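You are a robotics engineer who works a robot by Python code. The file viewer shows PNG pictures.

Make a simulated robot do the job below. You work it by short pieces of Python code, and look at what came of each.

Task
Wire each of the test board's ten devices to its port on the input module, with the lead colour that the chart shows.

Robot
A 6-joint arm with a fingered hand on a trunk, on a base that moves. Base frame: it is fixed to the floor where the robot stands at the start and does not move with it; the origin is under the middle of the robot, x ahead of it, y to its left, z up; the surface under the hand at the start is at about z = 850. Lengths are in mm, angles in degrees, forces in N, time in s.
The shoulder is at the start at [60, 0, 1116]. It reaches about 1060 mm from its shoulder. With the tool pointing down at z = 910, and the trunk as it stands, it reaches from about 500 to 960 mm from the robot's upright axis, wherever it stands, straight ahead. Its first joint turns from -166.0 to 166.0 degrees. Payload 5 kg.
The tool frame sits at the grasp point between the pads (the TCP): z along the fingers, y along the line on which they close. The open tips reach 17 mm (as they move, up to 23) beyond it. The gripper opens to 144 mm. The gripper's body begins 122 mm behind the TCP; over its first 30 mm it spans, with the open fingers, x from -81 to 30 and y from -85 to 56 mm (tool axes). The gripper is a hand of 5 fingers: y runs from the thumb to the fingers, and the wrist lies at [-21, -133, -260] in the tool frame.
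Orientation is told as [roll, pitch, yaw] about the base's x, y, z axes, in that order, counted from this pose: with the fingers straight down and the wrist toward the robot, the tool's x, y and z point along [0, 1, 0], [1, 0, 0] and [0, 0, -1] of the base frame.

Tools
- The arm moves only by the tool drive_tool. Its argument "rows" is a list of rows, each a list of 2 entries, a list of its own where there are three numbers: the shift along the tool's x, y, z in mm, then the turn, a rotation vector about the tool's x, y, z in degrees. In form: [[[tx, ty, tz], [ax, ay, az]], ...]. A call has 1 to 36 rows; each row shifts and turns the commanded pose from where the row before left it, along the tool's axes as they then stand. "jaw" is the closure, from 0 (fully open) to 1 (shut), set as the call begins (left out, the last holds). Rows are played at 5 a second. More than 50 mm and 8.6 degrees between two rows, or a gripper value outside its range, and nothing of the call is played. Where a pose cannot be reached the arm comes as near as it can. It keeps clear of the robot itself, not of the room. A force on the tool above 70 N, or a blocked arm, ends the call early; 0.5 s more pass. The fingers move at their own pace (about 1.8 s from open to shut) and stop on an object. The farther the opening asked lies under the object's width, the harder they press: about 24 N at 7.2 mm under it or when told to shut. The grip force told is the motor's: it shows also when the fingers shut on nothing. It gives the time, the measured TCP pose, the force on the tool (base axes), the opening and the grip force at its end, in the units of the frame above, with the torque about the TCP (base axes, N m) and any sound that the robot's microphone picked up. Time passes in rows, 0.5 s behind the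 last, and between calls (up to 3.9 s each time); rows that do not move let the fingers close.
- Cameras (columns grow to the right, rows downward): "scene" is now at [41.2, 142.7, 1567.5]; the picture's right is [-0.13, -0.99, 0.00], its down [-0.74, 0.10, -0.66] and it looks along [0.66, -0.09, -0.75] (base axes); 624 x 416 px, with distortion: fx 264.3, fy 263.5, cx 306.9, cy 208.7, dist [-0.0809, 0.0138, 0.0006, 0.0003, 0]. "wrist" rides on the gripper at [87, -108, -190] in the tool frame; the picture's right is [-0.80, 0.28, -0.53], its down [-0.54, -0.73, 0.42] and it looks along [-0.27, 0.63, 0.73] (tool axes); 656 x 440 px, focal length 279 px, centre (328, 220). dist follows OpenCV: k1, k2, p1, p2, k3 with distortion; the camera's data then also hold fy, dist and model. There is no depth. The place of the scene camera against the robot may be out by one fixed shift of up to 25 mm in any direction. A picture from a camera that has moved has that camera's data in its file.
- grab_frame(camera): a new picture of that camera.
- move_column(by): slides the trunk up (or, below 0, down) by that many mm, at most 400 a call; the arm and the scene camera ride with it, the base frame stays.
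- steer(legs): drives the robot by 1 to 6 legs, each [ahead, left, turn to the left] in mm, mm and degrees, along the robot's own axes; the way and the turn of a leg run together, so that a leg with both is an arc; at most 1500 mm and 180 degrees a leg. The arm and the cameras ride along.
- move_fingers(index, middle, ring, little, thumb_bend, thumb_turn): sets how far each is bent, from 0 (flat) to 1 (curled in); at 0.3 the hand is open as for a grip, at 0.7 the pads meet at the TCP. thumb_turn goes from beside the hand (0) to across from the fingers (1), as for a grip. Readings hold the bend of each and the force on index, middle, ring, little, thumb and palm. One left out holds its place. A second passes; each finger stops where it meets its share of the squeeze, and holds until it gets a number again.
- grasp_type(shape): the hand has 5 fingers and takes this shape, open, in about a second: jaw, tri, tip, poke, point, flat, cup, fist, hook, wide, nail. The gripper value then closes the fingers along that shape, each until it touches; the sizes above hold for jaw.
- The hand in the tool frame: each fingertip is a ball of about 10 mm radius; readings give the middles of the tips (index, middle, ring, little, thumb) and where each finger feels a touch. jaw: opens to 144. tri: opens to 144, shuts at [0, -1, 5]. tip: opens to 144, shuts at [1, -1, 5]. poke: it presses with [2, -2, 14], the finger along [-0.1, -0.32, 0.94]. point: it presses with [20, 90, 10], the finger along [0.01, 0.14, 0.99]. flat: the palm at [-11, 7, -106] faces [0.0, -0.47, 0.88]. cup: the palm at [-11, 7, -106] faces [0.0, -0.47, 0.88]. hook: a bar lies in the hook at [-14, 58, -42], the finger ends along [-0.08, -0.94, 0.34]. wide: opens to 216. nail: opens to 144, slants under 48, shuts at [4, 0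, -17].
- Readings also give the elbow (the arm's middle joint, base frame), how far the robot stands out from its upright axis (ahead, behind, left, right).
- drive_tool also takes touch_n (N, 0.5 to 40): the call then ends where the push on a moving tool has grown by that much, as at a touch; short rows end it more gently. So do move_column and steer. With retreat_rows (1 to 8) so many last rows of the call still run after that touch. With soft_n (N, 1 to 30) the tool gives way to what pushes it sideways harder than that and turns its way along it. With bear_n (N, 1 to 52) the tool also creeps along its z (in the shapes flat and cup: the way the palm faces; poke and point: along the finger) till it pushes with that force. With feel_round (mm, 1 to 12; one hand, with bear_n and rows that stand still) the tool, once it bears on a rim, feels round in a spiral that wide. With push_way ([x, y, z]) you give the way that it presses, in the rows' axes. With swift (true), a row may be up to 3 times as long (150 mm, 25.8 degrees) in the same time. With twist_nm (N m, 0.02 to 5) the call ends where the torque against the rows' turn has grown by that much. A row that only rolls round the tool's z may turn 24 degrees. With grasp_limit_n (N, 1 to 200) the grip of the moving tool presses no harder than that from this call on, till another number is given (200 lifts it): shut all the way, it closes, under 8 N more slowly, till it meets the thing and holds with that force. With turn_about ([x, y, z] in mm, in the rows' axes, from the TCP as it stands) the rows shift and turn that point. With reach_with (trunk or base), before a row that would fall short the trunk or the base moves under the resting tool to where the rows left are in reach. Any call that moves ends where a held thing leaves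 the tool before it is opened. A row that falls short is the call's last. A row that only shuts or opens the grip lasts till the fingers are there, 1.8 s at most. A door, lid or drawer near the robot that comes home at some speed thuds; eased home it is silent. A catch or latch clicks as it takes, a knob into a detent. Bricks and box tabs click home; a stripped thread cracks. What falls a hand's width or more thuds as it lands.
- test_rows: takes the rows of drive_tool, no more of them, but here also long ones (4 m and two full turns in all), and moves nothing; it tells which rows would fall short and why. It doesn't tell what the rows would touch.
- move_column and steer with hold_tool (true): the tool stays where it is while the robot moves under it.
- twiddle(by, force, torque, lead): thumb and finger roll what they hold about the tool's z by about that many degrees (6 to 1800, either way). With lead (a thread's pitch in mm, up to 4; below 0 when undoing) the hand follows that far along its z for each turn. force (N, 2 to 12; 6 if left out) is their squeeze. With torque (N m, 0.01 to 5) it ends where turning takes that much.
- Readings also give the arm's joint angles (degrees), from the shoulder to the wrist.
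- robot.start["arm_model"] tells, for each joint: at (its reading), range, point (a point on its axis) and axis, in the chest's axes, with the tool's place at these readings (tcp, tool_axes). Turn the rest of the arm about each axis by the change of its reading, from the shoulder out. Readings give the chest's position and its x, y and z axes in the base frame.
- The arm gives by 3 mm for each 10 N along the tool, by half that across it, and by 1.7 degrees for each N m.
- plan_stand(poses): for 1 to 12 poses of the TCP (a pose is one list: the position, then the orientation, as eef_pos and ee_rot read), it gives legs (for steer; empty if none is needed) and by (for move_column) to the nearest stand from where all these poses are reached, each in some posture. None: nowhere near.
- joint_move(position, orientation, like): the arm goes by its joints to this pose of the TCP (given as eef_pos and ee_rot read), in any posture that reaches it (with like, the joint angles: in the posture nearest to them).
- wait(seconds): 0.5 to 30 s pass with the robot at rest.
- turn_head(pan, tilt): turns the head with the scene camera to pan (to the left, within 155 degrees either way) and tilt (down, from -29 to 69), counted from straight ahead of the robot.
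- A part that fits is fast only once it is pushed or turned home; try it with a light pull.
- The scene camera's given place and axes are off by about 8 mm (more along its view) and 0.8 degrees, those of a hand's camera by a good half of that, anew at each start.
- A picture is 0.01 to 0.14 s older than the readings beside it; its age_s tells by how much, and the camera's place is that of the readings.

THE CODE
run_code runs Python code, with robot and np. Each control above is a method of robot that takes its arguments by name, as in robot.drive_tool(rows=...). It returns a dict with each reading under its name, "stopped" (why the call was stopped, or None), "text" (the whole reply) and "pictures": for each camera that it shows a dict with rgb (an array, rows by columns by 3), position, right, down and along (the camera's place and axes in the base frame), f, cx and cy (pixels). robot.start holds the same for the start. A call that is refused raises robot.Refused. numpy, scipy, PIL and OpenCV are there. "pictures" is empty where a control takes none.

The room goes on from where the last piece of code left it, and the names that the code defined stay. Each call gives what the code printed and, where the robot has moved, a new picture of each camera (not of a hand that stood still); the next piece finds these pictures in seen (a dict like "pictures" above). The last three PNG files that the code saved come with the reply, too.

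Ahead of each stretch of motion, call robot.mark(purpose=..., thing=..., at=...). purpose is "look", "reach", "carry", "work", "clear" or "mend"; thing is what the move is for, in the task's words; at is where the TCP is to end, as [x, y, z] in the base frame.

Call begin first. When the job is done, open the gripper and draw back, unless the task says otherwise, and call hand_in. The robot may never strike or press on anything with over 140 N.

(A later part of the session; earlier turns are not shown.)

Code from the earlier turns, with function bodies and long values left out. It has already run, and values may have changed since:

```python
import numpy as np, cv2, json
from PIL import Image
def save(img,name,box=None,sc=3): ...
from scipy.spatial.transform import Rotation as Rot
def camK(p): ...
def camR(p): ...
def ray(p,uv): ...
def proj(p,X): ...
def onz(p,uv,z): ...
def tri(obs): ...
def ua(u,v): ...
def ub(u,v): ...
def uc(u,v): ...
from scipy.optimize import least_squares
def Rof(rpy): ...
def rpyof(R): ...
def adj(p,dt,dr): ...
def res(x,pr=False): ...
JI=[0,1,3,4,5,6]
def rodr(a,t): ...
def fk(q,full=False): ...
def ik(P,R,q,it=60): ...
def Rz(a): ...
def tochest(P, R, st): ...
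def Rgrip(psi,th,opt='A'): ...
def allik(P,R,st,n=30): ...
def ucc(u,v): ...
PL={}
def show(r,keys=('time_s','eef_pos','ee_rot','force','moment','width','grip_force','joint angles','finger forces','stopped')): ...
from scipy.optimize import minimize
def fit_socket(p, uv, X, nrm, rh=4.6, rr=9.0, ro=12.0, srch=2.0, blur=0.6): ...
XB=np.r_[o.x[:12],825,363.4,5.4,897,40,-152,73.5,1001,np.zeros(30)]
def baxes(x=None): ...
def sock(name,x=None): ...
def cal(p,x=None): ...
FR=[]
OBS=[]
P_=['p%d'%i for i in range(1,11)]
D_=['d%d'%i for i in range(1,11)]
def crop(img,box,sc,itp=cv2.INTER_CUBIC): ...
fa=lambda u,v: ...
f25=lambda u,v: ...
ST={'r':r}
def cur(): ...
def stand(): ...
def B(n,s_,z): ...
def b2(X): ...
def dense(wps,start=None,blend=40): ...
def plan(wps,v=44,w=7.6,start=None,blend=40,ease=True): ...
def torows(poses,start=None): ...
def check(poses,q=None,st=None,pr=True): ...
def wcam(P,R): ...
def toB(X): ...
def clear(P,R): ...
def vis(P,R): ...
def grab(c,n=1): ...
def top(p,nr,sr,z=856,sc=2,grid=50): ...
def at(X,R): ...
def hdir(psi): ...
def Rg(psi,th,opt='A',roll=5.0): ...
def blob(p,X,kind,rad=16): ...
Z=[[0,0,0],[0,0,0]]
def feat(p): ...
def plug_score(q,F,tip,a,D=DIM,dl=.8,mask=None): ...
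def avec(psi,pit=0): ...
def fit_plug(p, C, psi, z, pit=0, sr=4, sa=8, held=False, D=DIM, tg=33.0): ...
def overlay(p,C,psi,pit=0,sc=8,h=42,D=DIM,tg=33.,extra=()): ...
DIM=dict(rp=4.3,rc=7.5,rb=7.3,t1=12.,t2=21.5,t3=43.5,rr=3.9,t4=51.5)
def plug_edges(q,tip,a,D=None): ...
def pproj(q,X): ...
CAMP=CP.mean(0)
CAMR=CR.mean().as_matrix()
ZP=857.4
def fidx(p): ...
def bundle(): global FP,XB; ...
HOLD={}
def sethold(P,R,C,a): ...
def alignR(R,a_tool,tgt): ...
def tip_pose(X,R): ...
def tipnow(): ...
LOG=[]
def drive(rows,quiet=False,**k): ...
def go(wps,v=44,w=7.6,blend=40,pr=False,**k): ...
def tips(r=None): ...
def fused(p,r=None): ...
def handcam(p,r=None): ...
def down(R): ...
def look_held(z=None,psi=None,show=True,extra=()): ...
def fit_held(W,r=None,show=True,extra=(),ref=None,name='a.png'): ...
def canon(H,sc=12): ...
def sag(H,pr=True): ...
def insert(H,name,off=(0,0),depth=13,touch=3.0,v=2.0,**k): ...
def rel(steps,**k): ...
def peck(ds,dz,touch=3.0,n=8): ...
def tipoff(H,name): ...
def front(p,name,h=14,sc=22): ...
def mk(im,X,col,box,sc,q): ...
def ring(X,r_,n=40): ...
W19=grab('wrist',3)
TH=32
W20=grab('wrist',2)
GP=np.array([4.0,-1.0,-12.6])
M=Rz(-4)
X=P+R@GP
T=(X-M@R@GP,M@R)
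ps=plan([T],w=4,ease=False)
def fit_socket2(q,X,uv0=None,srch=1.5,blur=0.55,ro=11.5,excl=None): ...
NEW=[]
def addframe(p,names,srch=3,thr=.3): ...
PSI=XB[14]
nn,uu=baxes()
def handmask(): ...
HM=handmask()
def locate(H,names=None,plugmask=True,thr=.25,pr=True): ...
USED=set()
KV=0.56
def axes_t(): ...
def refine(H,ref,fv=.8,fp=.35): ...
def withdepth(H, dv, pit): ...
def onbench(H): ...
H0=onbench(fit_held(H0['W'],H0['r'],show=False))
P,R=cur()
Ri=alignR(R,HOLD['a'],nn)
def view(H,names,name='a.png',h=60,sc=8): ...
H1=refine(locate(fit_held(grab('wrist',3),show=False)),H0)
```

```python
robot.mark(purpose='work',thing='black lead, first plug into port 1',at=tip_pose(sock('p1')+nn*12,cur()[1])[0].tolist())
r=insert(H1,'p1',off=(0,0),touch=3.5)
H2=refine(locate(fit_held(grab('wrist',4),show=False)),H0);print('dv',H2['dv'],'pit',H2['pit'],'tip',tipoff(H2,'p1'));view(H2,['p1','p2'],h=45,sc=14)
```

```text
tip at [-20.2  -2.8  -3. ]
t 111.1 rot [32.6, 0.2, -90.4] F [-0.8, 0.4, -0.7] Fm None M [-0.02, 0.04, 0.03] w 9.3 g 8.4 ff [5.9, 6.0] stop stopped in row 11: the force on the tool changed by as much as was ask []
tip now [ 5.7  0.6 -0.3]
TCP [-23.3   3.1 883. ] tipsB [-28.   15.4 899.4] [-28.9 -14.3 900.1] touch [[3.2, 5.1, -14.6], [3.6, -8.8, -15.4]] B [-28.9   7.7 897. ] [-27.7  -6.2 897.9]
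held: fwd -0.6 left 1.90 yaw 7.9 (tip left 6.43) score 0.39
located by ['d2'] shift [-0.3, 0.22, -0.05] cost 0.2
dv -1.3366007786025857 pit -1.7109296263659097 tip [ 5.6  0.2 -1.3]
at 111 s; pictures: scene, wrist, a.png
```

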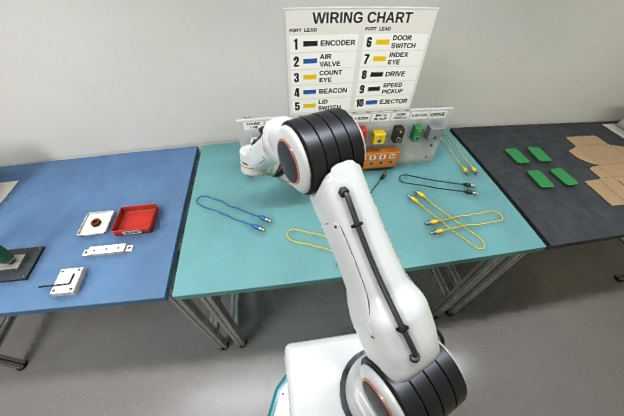

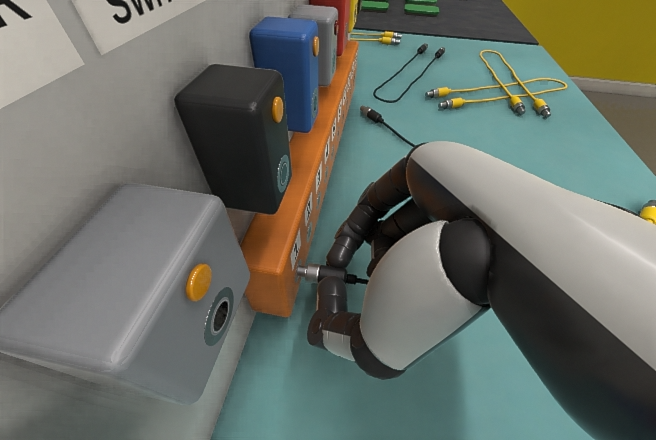

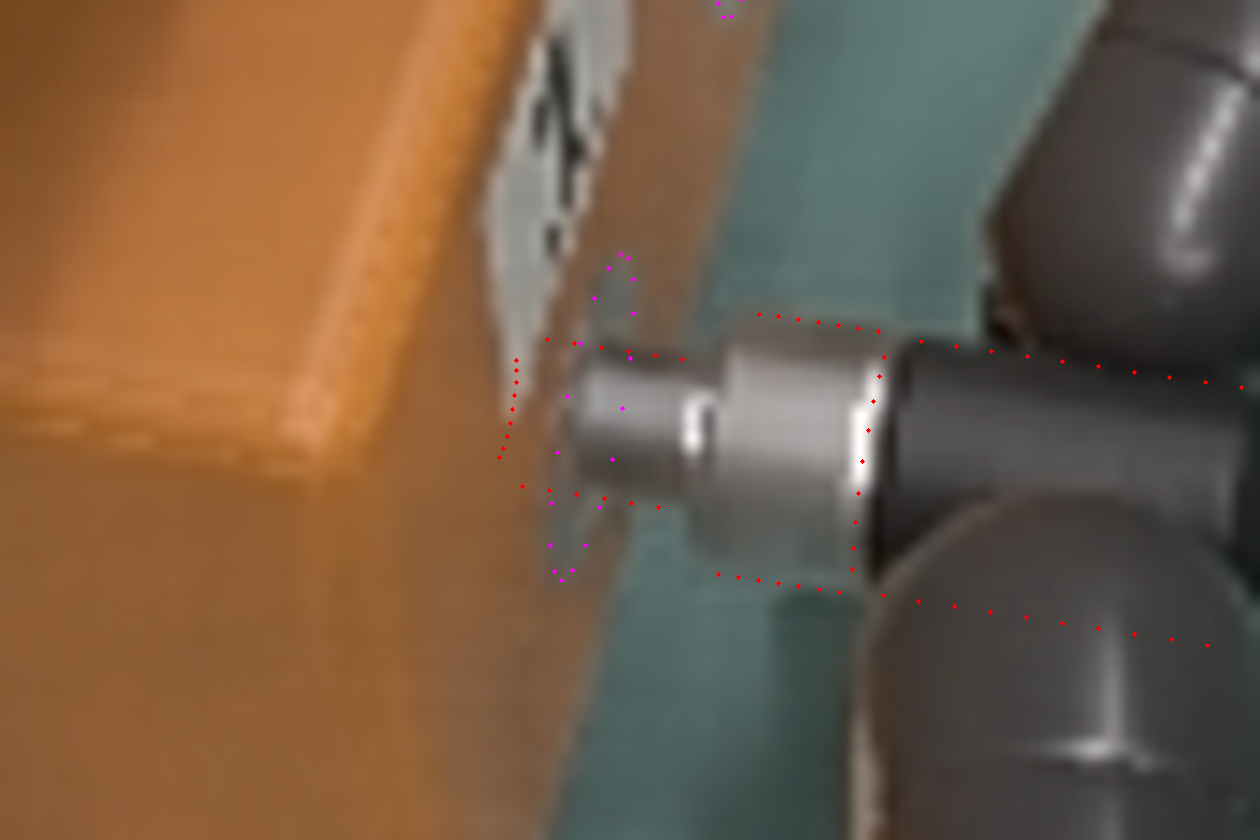

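```python
r=rel([(1.5,0,-.1)]*7,touch_n=11.0,grasp_limit_n=16,jaw=1.0);tips();print([l for l in r['text'].split('\n') if 'sound' in l or 'click' in l])
H3=refine(locate(fit_held(grab('wrist',4),show=False)),H0);print('tip',tipoff(H3,'p1'));view(H3,['p1','p2'],h=45,sc=14)
```

```text
t 113.0 rot [32.6, 0.2, -90.2] F [-2.6, 0.8, 0.4] Fm None M [0.01, -0.04, 0.0] w 6.6 g 16.6 ff [13.7, 13.5] stop stopped in row 7: the force on the tool changed by as much as was aske []
TCP [-18.6   3.4 883.3] tipsB [-24.   15.4 899.8] [-24.9 -14.  899.7] touch [[3.4, 5.2, -14.4], [3.6, -8.4, -12.8]] B [-24.    8.2 897.2] [-21.6  -5.3 896.1]
[]
held: fwd -2.5 left 0.43 yaw 0.6 (tip left 0.79) score 0.38
located by ['d2'] shift [-0.97, 0.19, -0.16] cost 0.9
tip [7.4 2.7 3.2]
at 113 s; pictures: scene, wrist, a.png
```

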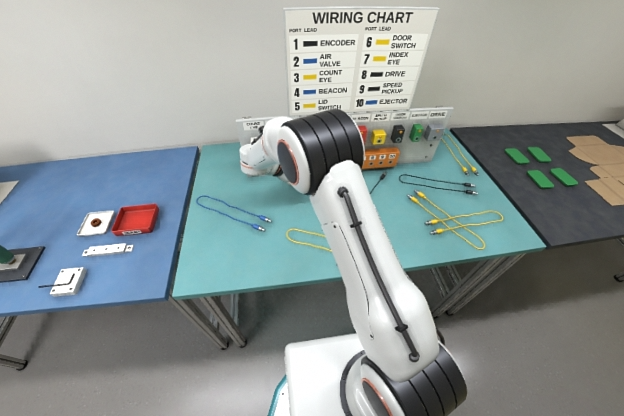

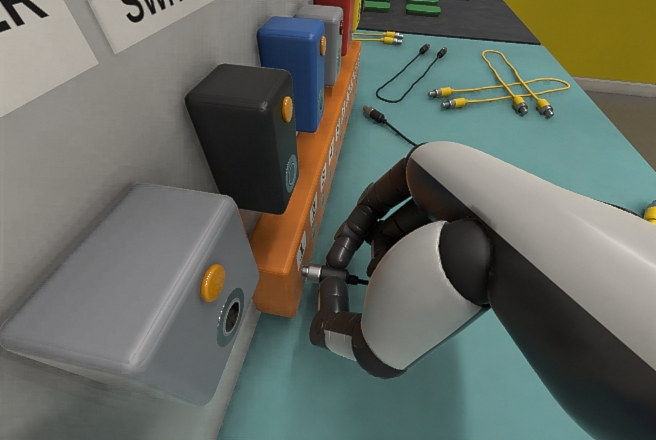

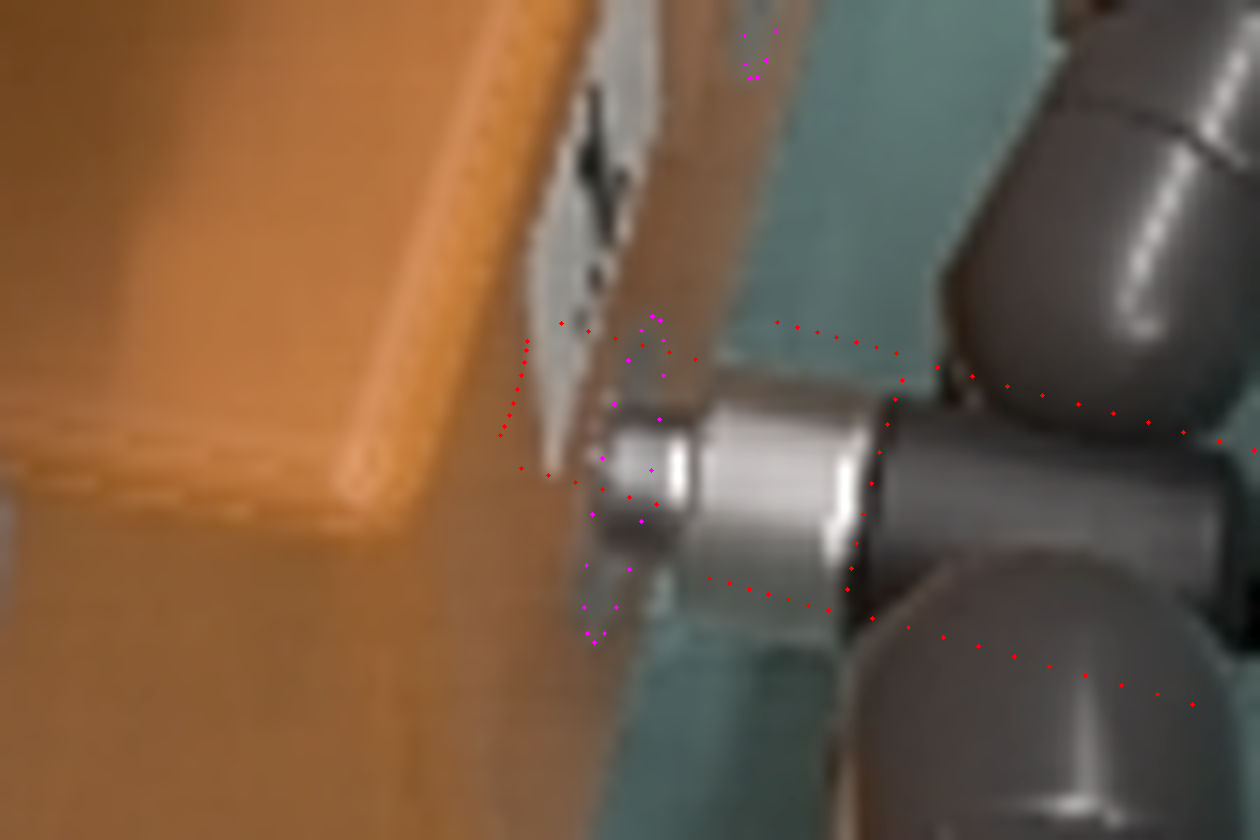

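```python
P,R=cur()
r=drive([Z]*7,bear_n=16,push_way=(R.T@nn).tolist(),grasp_limit_n=24,jaw=1.0);tips();print([l for l in r['text'].split('\n') if 'sound' in l or 'click' in l])
def rawview(name='a.png',box=(255,235,375,315),sc=10,n=3):
    W=grab('wrist',n);im=crop(W['rgb'],box,sc);Image.fromarray((255*(im/255.)**.8).astype(np.uint8)).save(name);return W
W21=rawview()
```

```text
t 114.6 rot [32.7, 0.1, -90.2] F [-13.5, 0.3, 1.8] Fm [-10.16, 0.95, 0.29] M [0.01, -0.13, 0.07] w 6.8 g 23.9 ff [21.5, 22.4] stop  [('heard', 'snap')]
TCP [-14.4   2.2 882.3] tipsB [-19.8  14.2 898.8] [-20.7 -15.1 899. ] touch [[3.5, 4.9, -13.2], [4.5, -8.7, -12.2]] B [-19.    6.7 895.3] [-16.3  -6.7 895. ]
[]
at 115 s; pictures: scene, wrist, a.png
```

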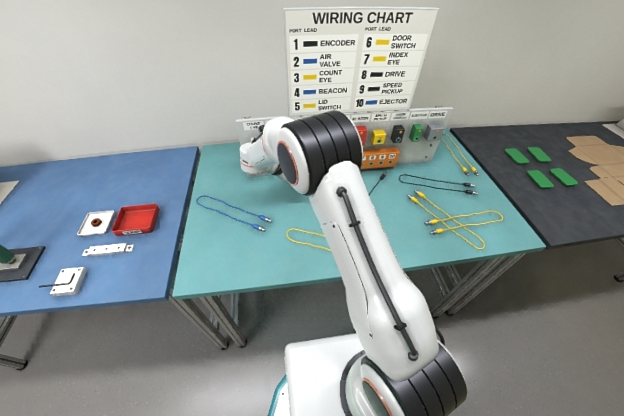

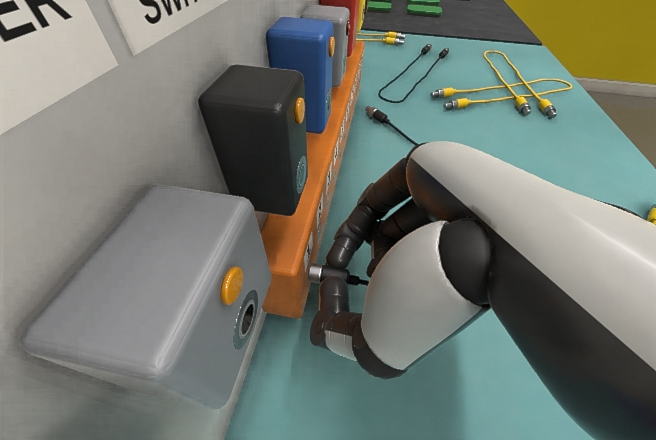

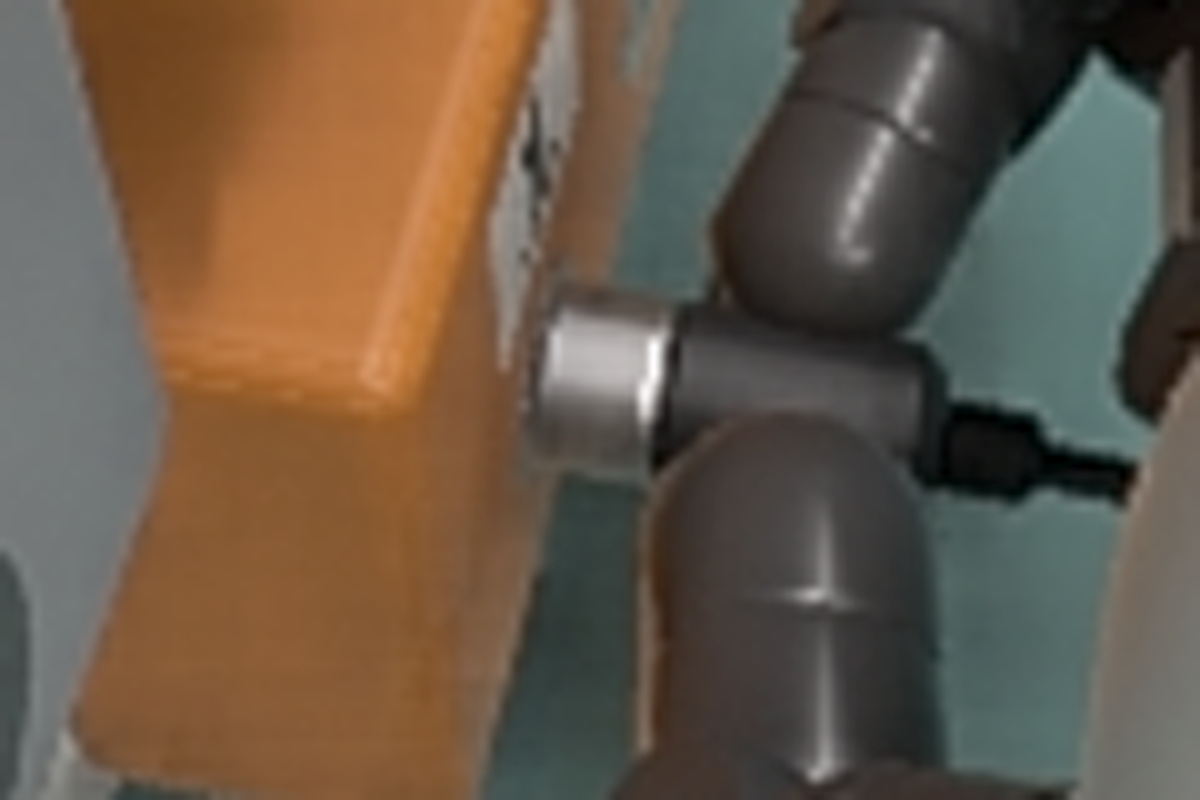

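```python
P,R=cur()
r=drive([Z]*4,bear_n=4,push_way=(R.T@-nn).tolist());tips()
W22=rawview(n=1)
```

```text
t 115.6 rot [32.7, 0.0, -90.3] F [7.0, 2.2, -1.1] Fm [0.45, 1.7, -0.45] M [-0.09, 0.15, 0.07] w 4.5 g 24.4 ff [19.9, 21.4] stop  []
TCP [-17.8   1.7 883. ] tipsB [-23.   12.2 897.9] [-22.7 -15.7 900.3] touch [[4.8, 5.0, -12.6], [5.6, -9.1, -12.4]] B [-21.1   6.4 896.2] [-18.9  -7.6 896.5]
at 116 s; pictures: scene, wrist, a.png
```

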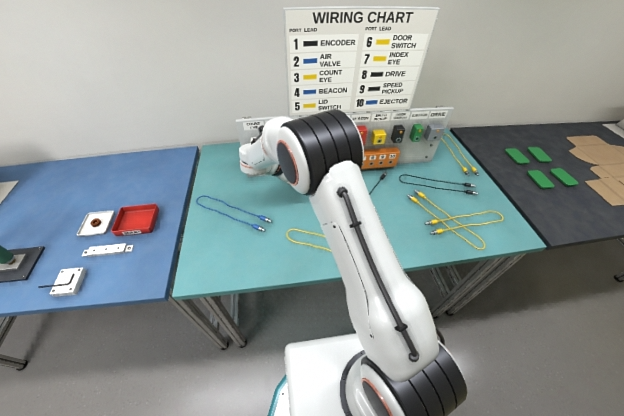

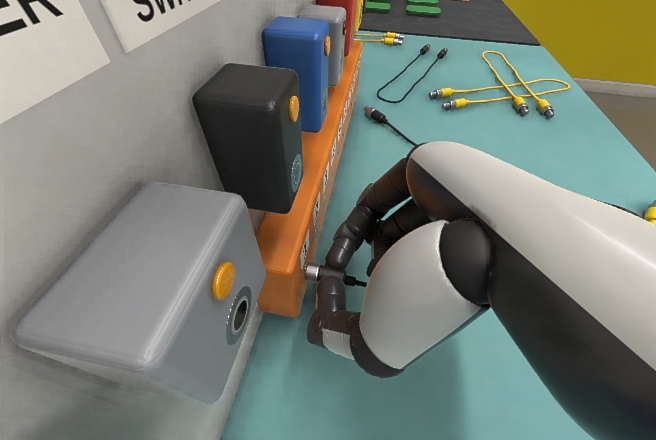

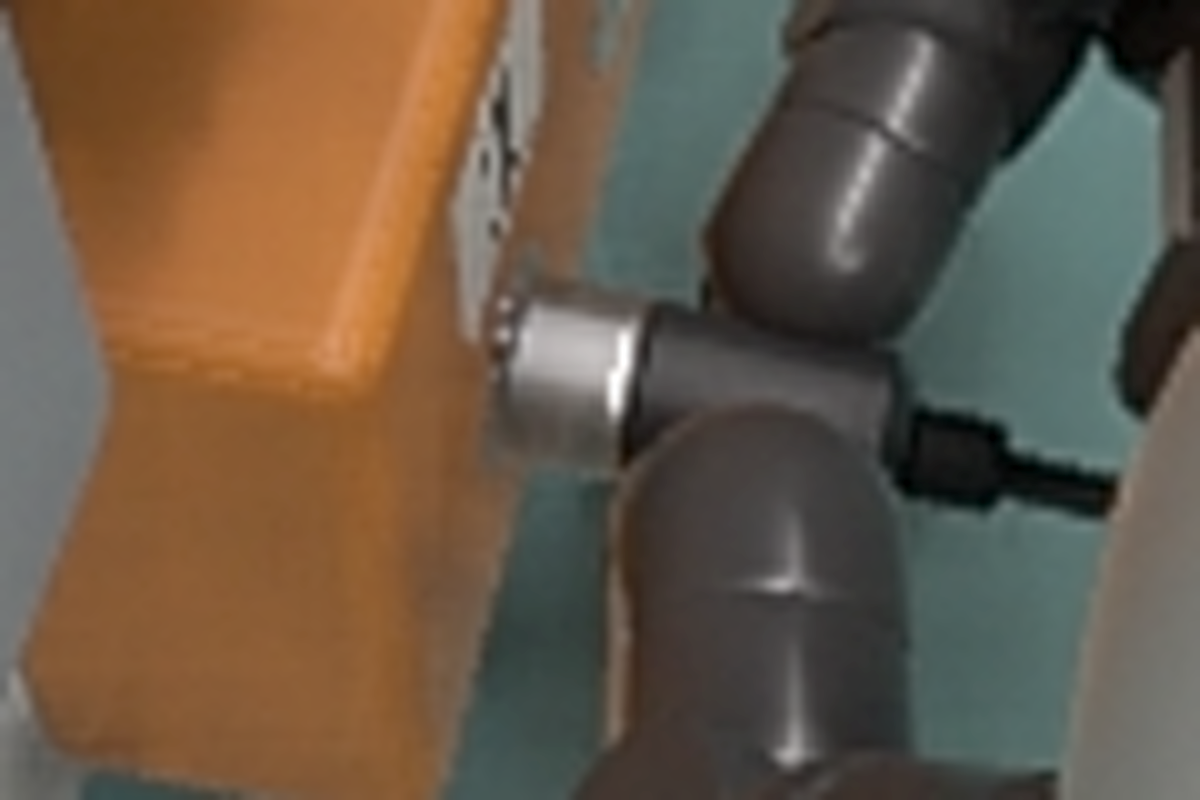

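```python
USED.add('p1')
q,P,R=handcam(W22);C=onz(cal(q),(372,113),ZP);C,ps_,sc_=fit_plug(q,C,PSI+8,ZP,sr=6,sa=24);print(b2(C),ps_,sc_);Image.fromarray(overlay(q,C,ps_,h=30)).save('a.png');K1b=(C,ps_)
def sols(X,psi,st=None,opt='A',th=None):
    P,R=at(X,Rg(psi,th or TH,opt,roll=0));return [(np.round(q_[JI]).astype(int).tolist(),round(float(sv),2)) for q_,sv in allik(P,R,st or stand(),12)]
print(ST['r']['joint angles'],stand())
for nm,X,psi in [('K1b',C,ps_),('d2',sock('d2')-nn*20,PSI),('d1',sock('d1')-nn*20,PSI),('p2',sock('p2')-nn*20,PSI),('p5',sock('p5')-nn*20,PSI)]+[(k,v[0],v[1]) for k,v in PL.items() if k in('B1a','B1b','B2a','Y1a','Y2a','Y3a')]: print(nm,sols(X,psi))
```

```text
[-28.6 330.2 857.4] -10.484013591130202 0.44263189505720113
[-20.7, 45.9, 0.0, 85.4, -78.3, 67.7, 147.2] (40.8, 217.7, np.float64(5.4112687010597496), 1115.6)
K1b [([9, 48, 87, -84, 51, 149], 0.27), ([9, 48, 87, 122, -51, -4], 0.28)]
d2 [([-27, 39, 80, -75, 76, 132], 0.31), ([-27, 39, 80, 148, -76, -5], 0.33)]
d1 [([-32, 46, 70, -75, 85, 129], 0.28), ([-32, 46, 70, 154, -85, -2], 0.29)]
p2 [([-16, 42, 92, -81, 58, 148], 0.31), ([-16, 42, 92, 130, -58, 0], 0.32)]
p5 [([-4, 40, 97, -86, 48, 150], 0.27), ([-4, 40, 97, 120, -48, -5], 0.27)]
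B1a []
B1b []
B2a [([-12, 35, 113, -85, 60, 168], 0.34), ([-12, 35, 113, 128, -60, 20], 0.34)]
Y1a [([1, 43, 97, -159, -104, 69], 0.37)]
Y2a [([43, 38, 108, 115, 23, -99], 0.14), ([42, 38, 108, -53, -23, 93], 0.14)]
Y3a [([57, 49, 87, 33, 75, -104], 0.36), ([57, 49, 87, -104, -75, 118], 0.34)]
at 116 s; pictures: a.png
```

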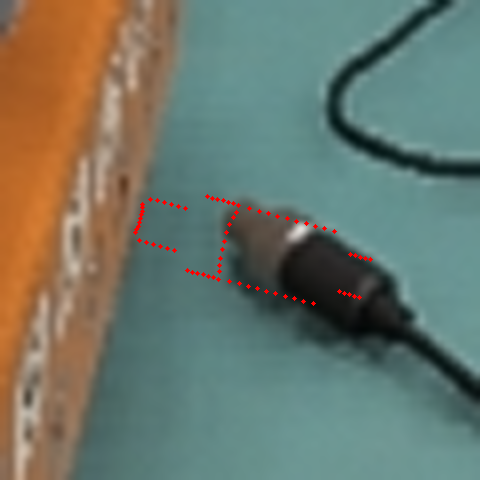

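```python
def find_plug(W,C0,psis,sr=9,r=None,raw=False,show='a.png',z=None):
    q=W if raw or 'dist' in W else handcam(W,r)[0];qc=cal(q);F=feat(q);z=z or ZP
    def f(x):
        a=hdir(x[2]);return -plug_score(qc,F,np.array([x[0],x[1],z])+a*33,a)
    gs=np.arange(-sr,sr+.1,2.);cand=sorted([(f([C0[0]+i,C0[1]+j,k]),C0[0]+i,C0[1]+j,k) for i in gs for j in gs for k in psis])[:8]
    o=min([minimize(f,c[1:],method='Nelder-Mead',options=dict(xatol=.03,fatol=1e-5,initial_simplex=np.array(c[1:])+np.array([[0,0,0],[1,0,0],[0,1,0],[0,0,3]]))) for c in cand],key=lambda o:o.fun)
    C=np.array([o.x[0],o.x[1],z]);print('plug',b2(C),'psi %.1f score %.2f'%(o.x[2],-o.fun))
    if show: Image.fromarray(overlay(q,C,o.x[2],h=36,sc=7)).save(show)
    return C,o.x[2]
K1b=find_plug(W22,onz(cal(q),(377,115),ZP),range(-70,-10,8))
print(sols(*K1b))
for st in [(40,217,5.4,1116),(100,100,5.4,1116),(100,0,5.4,1116)]: print(st,sols(*K1b,st))
```

```text
plug [-38.9 322.4 857.4] psi -38.6 score 0.58
[([4, 60, 66, -75, 83, 143], 0.27), ([4, 60, 66, 152, -83, 10], 0.28)]
(40, 217, 5.4, 1116) [([4, 60, 66, -75, 83, 142], 0.27), ([4, 60, 66, 153, -83, 10], 0.28)]
(100, 100, 5.4, 1116) [([-7, 53, 79, -73, 86, 152], 0.31), ([-7, 53, 79, 157, -86, 22], 0.32)]
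(100, 0, 5.4, 1116) [([-15, 57, 71, -72, 95, 150], 0.28)]
at 116 s; pictures: a.png
```

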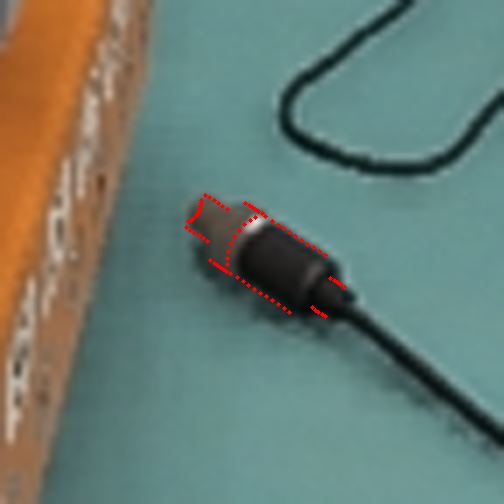

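```python
qc=cal(handcam(W20,LOG[[i for i,l in enumerate(LOG) if l[3]['time_s']==102.5][0]][3])[0]);rr=LOG[[i for i,l in enumerate(LOG) if l[3]['time_s']==102.5][0]][3];P,R=fused(W20,rr)
for nm,uv,x in(('thumb IP',(313,338),12),('thumb MCP',(380,372),12),('thumb CMC',(465,262),15),('index DIP',(355,222),12),('index PIP',(385,185),14),('index MCP',(425,165),15)):
    o_,v_=ray(qc,uv);o_=R.T@(o_-P);v_=R.T@v_;print(nm,o_+v_*(x-o_[0])/v_[0])
# spheres in the tool frame (nail shape, about 26 mm open)
SPH=np.array([[4,23,-16,10],[3,50,-28,12],[5,66,-58,13],[4,-24,-17,11],[3,-50,-28,13],[2,-68,-55,15],[3,-70,-80,22],[3,-66,-110,28],[5,-60,-135,28],[5,45,-100,20],[-20,40,-105,20],[-45,35,-110,20],[-62,25,-115,20],[5,0,-135,26],[-55,-10,-150,27],[-13,25,-55,12],[-13,-3,-52,12],[-13,48,-70,12],[-36,22,-64,12],[-36,45,-75,12],[-55,15,-75,11],[-58,38,-85,11],[-21,-70,-180,42],[-21,-105,-222,48],[-21,-133,-260,55],list(CAMP)+[17],list((CAMP+np.array([-21,-110,-225]))/2)+[14]],float)
BOX=[((35,-210,850),(52,575,1102)),((50,-175,850),(85,-140,1102)),((50,505,850),(85,540,1102)),((35,-33,1100),(52,397,1410)),((0,-180,982),(36,545,1058)),((0,-25,874),(36,385,950)),((292,-2000,0),(400,2000,3000))]
def clear(P,R,arg=False):
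    X=toB(P+SPH[:,:3]@R.T);d=np.array([np.linalg.norm(np.maximum(0,np.maximum(np.array(a)-X,X-np.array(b))),axis=1)-SPH[:,3] for a,b in BOX])
    return (round(float(d.min()),1),np.unravel_index(d.argmin(),d.shape)) if arg else d.min()
for th in(32,36):
    for psi in(-10,-15,-20,-25,-30,-38): print(th,psi,clear(*at(K1b[0],Rg(psi,th,roll=0)),arg=True),b2(at(K1b[0],Rg(psi,th,roll=0))[0]+Rg(psi,th,roll=0)@CAMP))
print(clear(*cur(),arg=True))
```

```text
thumb IP [ 12.  -58.3 -31.6]
thumb MCP [ 12.  -79.1 -96.8]
thumb CMC [  15.   -44.  -137.2]
index DIP [ 12.   32.8 -40.9]
index PIP [ 14.   50.1 -73.6]
index MCP [  15.    36.9 -112.8]
32 -10 (16.1, (np.int64(4), np.int64(25))) [ -33.1  213.  1050.8]
32 -15 (6.6, (np.int64(4), np.int64(25))) [ -23.6  213.9 1050.8]
32 -20 (-2.8, (np.int64(4), np.int64(25))) [ -14.2  215.6 1050.8]
32 -25 (-12.1, (np.int64(4), np.int64(25))) [  -4.9  218.2 1050.8]
32 -30 (-17.0, (np.int64(4), np.int64(25))) [   4.   221.6 1050.8]
32 -38 (-17.0, (np.int64(4), np.int64(25))) [  17.6  228.5 1050.8]
36 -10 (22.8, (np.int64(5), np.int64(4))) [ -46.   209.4 1048.7]
36 -15 (18.5, (np.int64(5), np.int64(4))) [ -36.2  209.2 1048.7]
36 -20 (9.3, (np.int64(4), np.int64(25))) [ -26.3  209.9 1048.7]
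36 -25 (-0.5, (np.int64(4), np.int64(25))) [ -16.5  211.4 1048.7]
36 -30 (-10.0, (np.int64(4), np.int64(25))) [  -7.   213.8 1048.7]
36 -38 (-17.0, (np.int64(4), np.int64(25))) [   7.9  219.3 1048.7]
(10.3, (np.int64(5), np.int64(3)))
at 116 s; pictures: none, as the robot has not moved
```

```python
def release(up=32,back=18):
    P,R=cur();robot.mark(purpose='clear',thing='plugged-in lead',at=(P+[0,0,up]-nn*back).tolist())
    drive([Z,Z],jaw=0.82,quiet=True);P,R=cur();return [(P+[0,0,up*.55]-nn*back*.25,R),(P+[0,0,up]-nn*back,R)]
def minclear(wps,**k): return round(min(clear(*p) for p in plan(wps,**k)),1)
w0=release()
Rk=Rg(-12,TH,roll=0);X=K1b[0]
wps=w0+[at(B(-85,60,965),Rg(0,TH,roll=0)),at(X-nn*40-uu*40+[0,0,90],Rk),at(X-nn*8+[0,0,38],Rk)];print(minclear(wps))
robot.mark(purpose='reach',thing='black lead, second plug',at=at(X,Rk)[0].tolist())
r=go(wps,v=40,pr=True,blend=24)
W=grab('wrist',3);K1b=find_plug(W,X,range(-55,-20,6),sr=8)
```

```text
18.0
n 12 end q [8.0, 43.0, 92.0, -82.0, 53.0, 147.0] max err 0.0 min sv 0.29 max dq 6.4 qmin [-21.0, 29.0, 87.0, -82.0, 53.0, 146.0] qmax [8.0, 44.0, 104.0, -78.0, 69.0, 147.0]
t 121.9 rot [32.1, 0.0, -102.4] F [-0.7, 0.7, -0.5] Fm None M [-0.03, 0.02, -0.03] w 26.7 g 0.1 ff [0.0, 0.0] stop  []
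plug [-39.4 322.5 857.4] psi -38.8 score 0.42
at 122 s; pictures: scene, wrist, a.png
```

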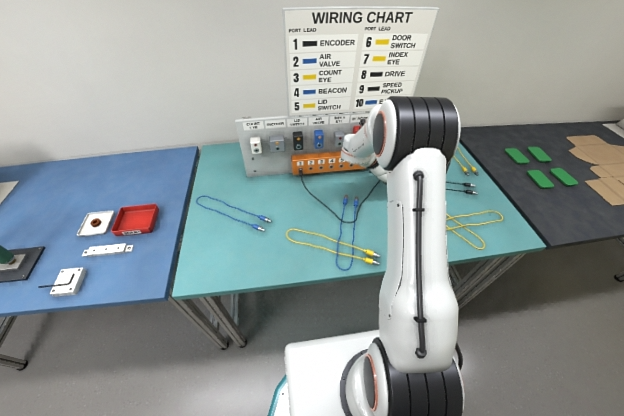

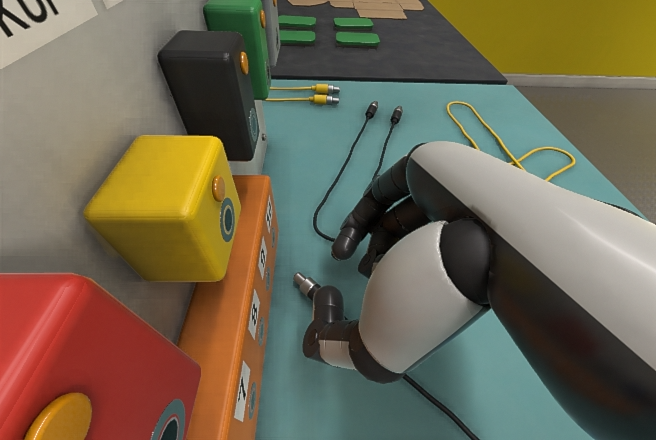

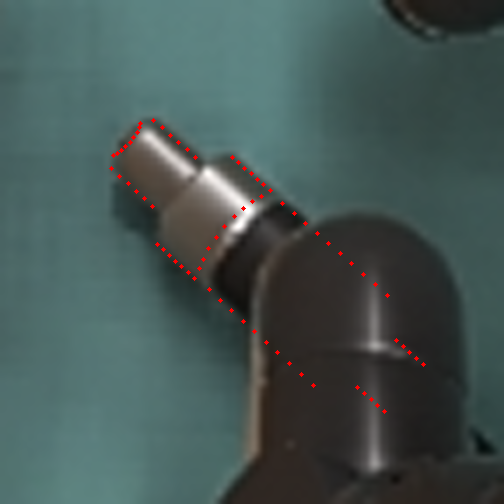

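```python
def descend(X,Rk,via=None,lim=8,close=True):
    wps=(via or [])+[at(X+[0,0,5],Rk)]
    r=go(wps,v=16,blend=10,quiet=True)
    P,R=cur();e=X-(P+R@GP);e[2]=0;e*=.7
    r=go([(P+e+[0,0,-1.5],R),(P+e+[0,0,-10],R)],v=2.5,touch_n=2.5,blend=2);tips()
    if close: return pinch(lim)
def pinch(lim=8,n=7):
    r=drive([Z]*n,jaw=1.0,grasp_limit_n=lim,bear_n=3,push_way=down(cur()[1]));tips();return r
X=K1b[0]-hdir(K1b[1])*1.0
descend(X,Rk,via=[at(X+[0,0,18],Rk)])
def fit_held(W,r=None,show=True,extra=(),yaws=(-9,16),name='a.png'):
    q,P,R=handcam(W,r);a0,lf,up=axes_t();qc=cal(q);F=feat(q)
    def pose(x):
        a=a0*np.cos(np.radians(x[2]))+lf*np.sin(np.radians(x[2]));return GP+a0*x[0]+lf*x[1],a
    def f(x):
        c,a=pose(x);return -plug_score(qc,F,P+R@(c+33*a),R@a,mask=lambda P_,K:np.where(K==1,.4,1.))
    cand=sorted([(f([i,j,k]),i,j,k) for i in np.arange(-10,11,1.5) for j in np.arange(-2,5,1.) for k in np.arange(yaws[0],yaws[1],3.)])[:6]
    o=min([minimize(f,c[1:],method='Nelder-Mead',options=dict(xatol=.02,fatol=1e-6,initial_simplex=np.array(c[1:])+np.array([[0,0,0],[1,0,0],[0,.7,0],[0,0,2]]))) for c in cand],key=lambda o:o.fun)
    x=o.x;c,a=pose(x);print('held: fwd %.1f left %.2f yaw %.1f (tip left %.2f) score %.2f'%(x[0],x[1],x[2],x[1]+33*np.sin(np.radians(x[2])),-o.fun))
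    aw=R@a
    if show: Image.fromarray(overlay(q,P+R@c,np.degrees(np.arctan2(aw[1],aw[0])),np.degrees(np.arcsin(aw[2])),h=42,sc=7)).save(name)
    return dict(W=W,q=q,P=P,R=R,c=c,a=a,x=x,r=r or ST['r'])
H0=onbench(fit_held(grab('wrist',3),yaws=(-33,10)))
```

```text
t 124.5 rot [31.9, -0.1, -101.8] F [0.5, 0.1, 0.7] Fm None M [0.02, 0.02, -0.02] w 26.8 g 0.1 ff [0.5, 0.1] stop stopped in row 4: the force on the tool changed by as much as was aske []
TCP [-38.5 322.6 846.4] tipsB [-51.9 344.2 862.2] [-37.4 296.8 864. ] touch [[-2.9, 17.7, -6.6]] B [-49.4 337.8 850.5]
t 126.8 rot [32.0, 0.0, -101.7] F [-0.1, 0.3, 3.2] Fm [0.19, 0.04, 2.7] M [0.07, 0.02, 0.0] w 10.8 g 8.3 ff [5.3, 7.1] stop  []
TCP [-38.2 322.  844.8] tipsB [-46.9 332.9 861.9] [-40.3 303.3 863.1] touch [[4.9, 5.8, -14.3], [-0.1, -12.1, -15.3]] B [-43.1 326.5 859.5] [-42.5 308.  857.7]
held: fwd -0.1 left 0.51 yaw -5.1 (tip left -2.44) score 0.43
located by ['p7', 'p9', 'd7'] shift [0.25, 0.01, -0.04] cost 0.2
on bench: dv -0.26 pit 0.03
at 127 s; pictures: scene, wrist, a.png
```

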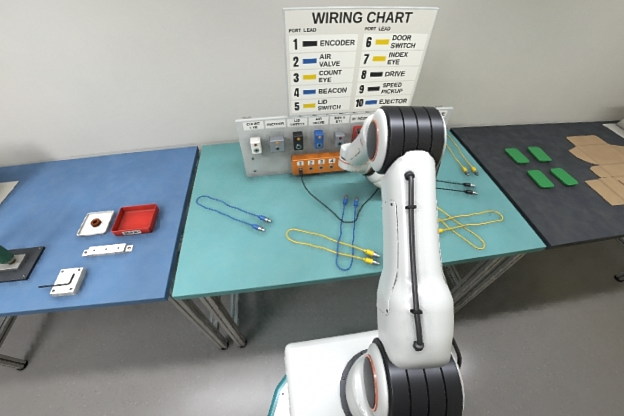

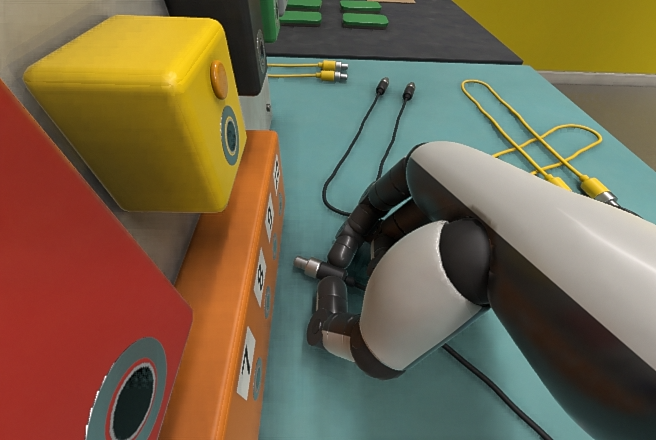

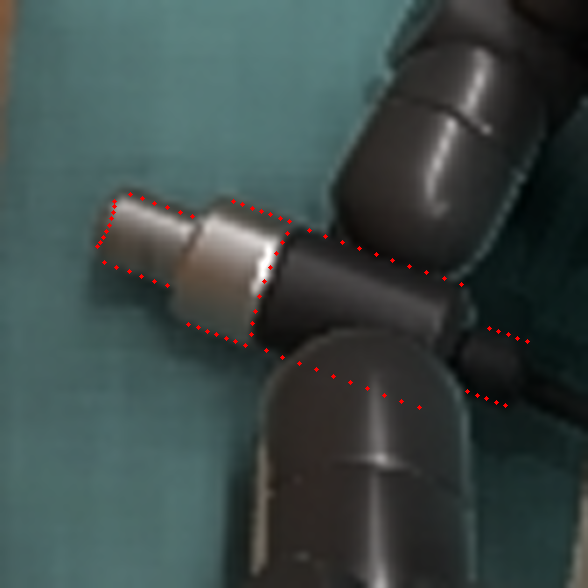

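```python
def refine(H,ref,fv=.8,fp=.35):
    d=H['x'][2]-ref['x'][2];lo,hi=sorted([0,4.5-ref['x'][2]]);ex=d-np.clip(d,lo,hi)
    e=(H['x'][1]-H['x'][0]*np.tan(np.radians(H['x'][2])))-(ref['x'][1]-ref['x'][0]*np.tan(np.radians(ref['x'][2])))
    return withdepth(H,ref['dv']-fv*e/KV,ref['pit']-fp*ex/KV)
def standoff(H0,name,via,v=40,d=20,lift=14,thing='',Ri=None,**k):
    HOLD['c'],HOLD['a']=H0['c'],H0['a'];P,R=cur()
    if Ri is None: Ri=alignR(Rg(PSI,TH,roll=0),HOLD['a'],nn)
    S_=sock(name);wps=([(P+[0,0,lift],R)] if lift else [])+[tip_pose(x[0],x[1]) if isinstance(x,tuple) else tip_pose(x,Ri) for x in via]+[tip_pose(S_-nn*(d+20),Ri),tip_pose(S_-nn*d,Ri)]
    mc=minclear(wps,v=v,blend=24);print('clearance',mc);assert mc>3
    robot.mark(purpose='carry',thing=thing,at=wps[-1][0].tolist())
    r=go(wps,v=v,blend=24,pr=True,**k);tips();return measure(H0,name)
def measure(H0,name,h=55,sc=8):
    y=H0['x'][2];H1=refine(locate(fit_held(grab('wrist',3),show=False,yaws=(min(y,4)-6,max(y,4)+8))),H0);print('dv %.2f pit %.2f'%(H1['dv'],H1['pit']),'tip',tipoff(H1,name));view(H1,[name],h=h,sc=sc);return H1
P,R=cur()
H1=standoff(H0,'d2',[(B(-70,300,930),R),B(-140,80,1040),B(-150,-190,1040)],thing='black lead, second plug to ENCODER')
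```

```text
clearance 22.4
n 21 end q [-27.0, 33.0, 91.0, -76.0, 70.0, 136.0] max err 0.0 min sv 0.29 max dq 6.5 qmin [-43.0, 6.0, 91.0, -84.0, 53.0, 136.0] qmax [7.0, 44.0, 123.0, -75.0, 83.0, 150.0]
t 131.6 rot [31.8, 0.1, -79.7] F [0.1, -1.5, 0.4] Fm None M [-0.01, 0.05, 0.04] w 7.0 g 3.5 ff [5.3, 5.2] stop  []
TCP [-46.3 -76.5 987.4] tipsB [ -49.5  -64.3 1003.6] [ -54.4  -91.8 1004.5] touch [[3.0, 4.9, -12.1], [1.9, -8.9, -12.3]] B [-49.7 -71.3 999.3] [-51.9 -84.9 998.9]
held: fwd 0.4 left 3.00 yaw -1.8 (tip left 1.94) score 0.52
located by ['d1', 'd2', 'd3'] shift [-0.86, 1.18, -0.12] cost 2.8
dv -3.83 pit 0.03 tip [-16.8  -0.6  -4.8]
at 132 s; pictures: scene, wrist, a.png
```

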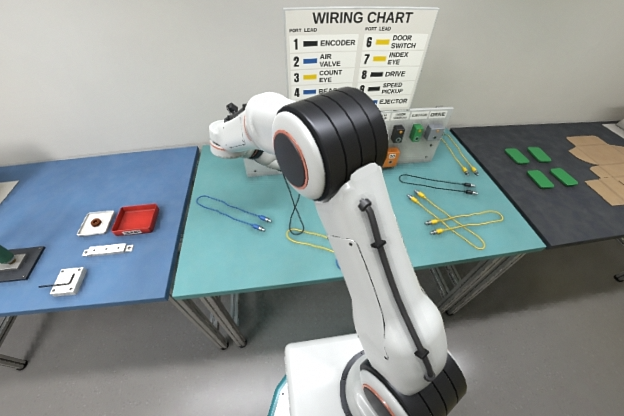

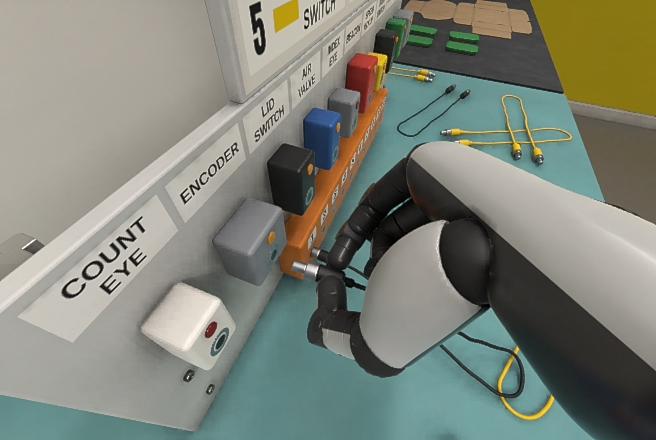

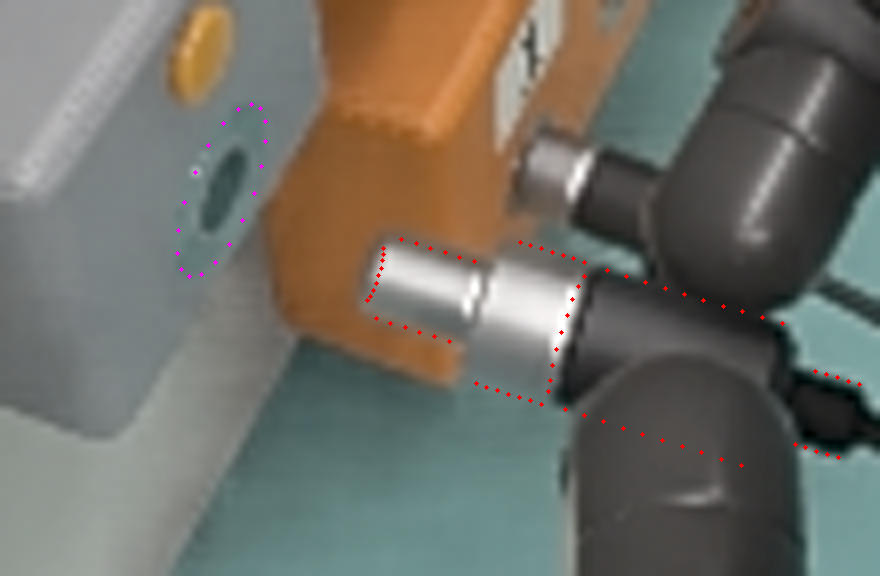

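```python
def plug_edges(q,tip,a,D=None):
    D=D or DIM;v=q['position']-(tip-a*25);w=v-a*(v@a);d=np.linalg.norm(w);w/=d;e=np.cross(a,w)
    t=np.r_[np.linspace(2,D['t1']-2.5,6),np.linspace(D['t1']+1.5,D['t2']-1,7),np.linspace(D['t2']+1.5,D['t3']-2,10),np.linspace(D['t3']+2.5,D['t4']-1,5)];r_=np.r_[[D['rp']]*6,[D['rc']]*7,[D['rb']]*10,[D['rr']]*5];k=np.r_[[0]*13,[1]*10,[4]*5]
    t=np.r_[t,t];r_=np.r_[r_,r_];k=np.r_[k,k];sg=np.r_[np.ones(28),-np.ones(28)]
    N=w*(r_/d)[:,None]+e*(sg*np.sqrt(1-(r_/d)**2))[:,None];P=tip-a*t[:,None]+N*r_[:,None]
    ph=np.radians(np.linspace(-55,55,9))[:,None];g=1 if (q['position']-tip)@a<0 else -1
    P2=tip-a*D['t2']+(w*np.cos(ph)+e*np.sin(ph))*D['rb'];P3=tip+(w*np.cos(ph)*g+e*np.sin(ph))*(D['rp']-.6)
    return np.vstack([P,P2,P3]),np.vstack([N,np.tile(-a,(9,1)),np.tile(a,(9,1))]),np.r_[k,[2]*9,[3]*9]
def logat(t): return [l[3] for l in LOG if l[3]['time_s']==t][0]
ims=[]
for W_,rr,C0,p0 in((W19,logat(99.6),B(-67,-.5,ZP),32),(W20,logat(102.5),B(-63,-2.3,ZP),44)):
    q,P,R=handcam(W_,rr);C,p_=find_plug(q,C0,[p0],sr=2,raw=True,show=None);H=dict(q=q,P=P,R=R,c=R.T@(C-P),a=R.T@hdir(p_));ims.append(sag(H)[0])
ims+=[sag(H0)[0],sag(H1)[0]]
for im in ims:
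    for t in range(0,56,5): cv2.line(im,((t+4)*12,0),((t+4)*12,14),(255,0,0),1)
Image.fromarray(crop(np.vstack([np.hstack(ims[:2]),np.hstack(ims[2:])]),(0,0,1440,528),1.1)).save('a.png')
```

```text
plug [-66.2  -1.1 857.4] psi 32.7 score 0.51
view dot model 0.022  from edge -0.055 skew -0.013 rms 0.09
plug [-62.6  -2.6 857.4] psi 44.4 score 0.49
view dot model -0.044  from edge -0.093 skew 0.007 rms 0.13
view dot model -0.185  from edge -0.105 skew -0.003 rms 0.11
view dot model -0.160  from edge -0.082 skew -0.034 rms 0.09
at 132 s; pictures: a.png
```

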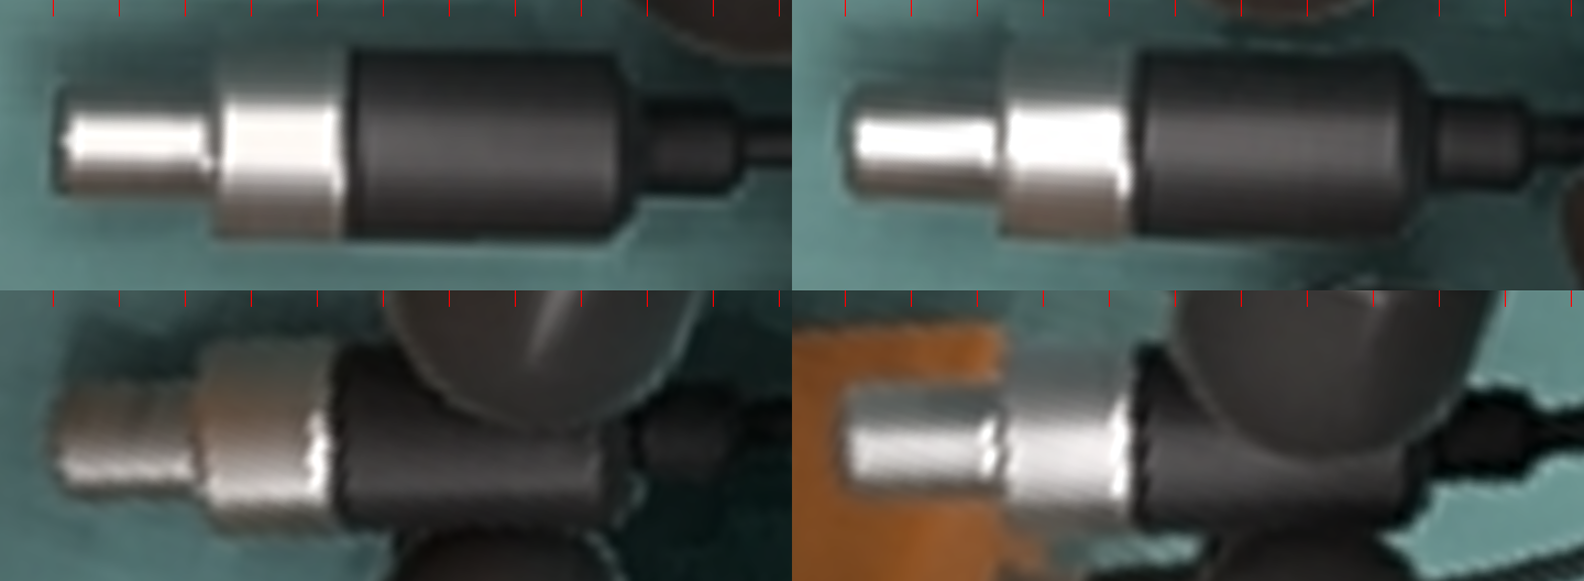

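```python
def contact(H,name,n0=0.2):
    q=cal(H['q']);tip=H['P']+H['R']@(H['c']+33*H['a']);v=tip-q['position'];S_=sock(name);X=q['position']+v*((S_-q['position'])@nn+n0)/(v@nn)
    print('tip by model',tipoff(H,name),'if on the face',b2(X)-b2(S_),'grazing %.1f'%np.degrees(np.arcsin(v@nn/np.linalg.norm(v))));return X
def insert(H,name,off=(0,0),depth=7,touch=3.0,v=2.0,level=True,**k):
    HOLD['c'],HOLD['a']=H['c'],H['a'];st=(H['P'],H['R']);a=H['R']@H['a']
    Ri=alignR(H['R'],H['a'],nn if level else avec(PSI,np.degrees(np.arcsin(a[2]))));S_=sock(name)+uu*off[0]+[0,0,off[1]]
    n0=(st[0]+st[1]@(H['c']+33*H['a'])-S_)@nn
    ps=plan([tip_pose(S_+nn*min(-7,n0+4),Ri),tip_pose(S_-nn*3.5,Ri)],v=5,w=2,start=st,blend=2,ease=False) if n0<-7 else plan([tip_pose(S_-nn*3.5,Ri)],v=2.5,w=2,start=st,blend=2,ease=False)+[tip_pose(S_-nn*3.5,Ri)]
    ps+=plan([tip_pose(S_+nn*depth,Ri)],v=v,start=ps[-1],blend=2,ease=False)
    robot.mark(purpose='work',thing='plug into '+NAMES[name],at=tip_pose(S_+nn*12,Ri)[0].tolist())
    r=drive(torows(ps,st),touch_n=touch,**k);t=b2(tipnow())-b2(sock(name));print('tip now',t);return t
NAMES={**{'p%d'%i:'port %d'%i for i in range(1,11)},**dict(zip(D_,['COUNT EYE','ENCODER','LID SWITCH','AIR VALVE','INDEX EYE','BEACON','SPEED PICKUP','DOOR SWITCH','EJECTOR','DRIVE']))}
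H1=withdepth(locate(fit_held(H1['W'],H1['r'],show=False)),-4.0,4.0);print(tipoff(H1,'d2'))
t=insert(H1,'d2',level=False,touch=2.5);tips()
H2=withdepth(locate(fit_held(grab('wrist',4),show=False)),-4.0,4.0);contact(H2,'d2');view(H2,['d2'],h=45,sc=12)
```

```text
held: fwd -0.2 left 2.98 yaw -2.0 (tip left 1.85) score 0.57
located by ['d1', 'd2', 'd3'] shift [-0.86, 1.18, -0.12] cost 2.8
[-17.6  -1.6  -2.7]
t 135.2 rot [31.8, 0.5, -84.7] F [-0.1, -0.6, -0.7] Fm None M [0.07, -0.02, -0.02] w 6.4 g 6.1 ff [5.2, 5.4] stop stopped in row 11: the force on the tool changed by as much as was ask []
tip now [ 6.1 -1.4  1.3]
TCP [-23.9 -78.4 990.5] tipsB [ -27.8  -65.9 1006.3] [ -30.2  -95.7 1007.8] touch [[0.3, 5.2, -8.8], [1.3, -7.9, -8.1]] B [-28.3 -73.2 998.1] [-27.1 -86.3 998.1]
held: fwd -5.4 left 4.13 yaw -5.6 (tip left 0.93) score 0.46
located by ['d1'] shift [-0.89, 0.14, -0.11] cost 0.7
tip by model [-0.4 -0.4  1.2] if on the face [ 0.2  0.9 -1.3] grazing 12.0
at 135 s; pictures: scene, wrist, a.png
```

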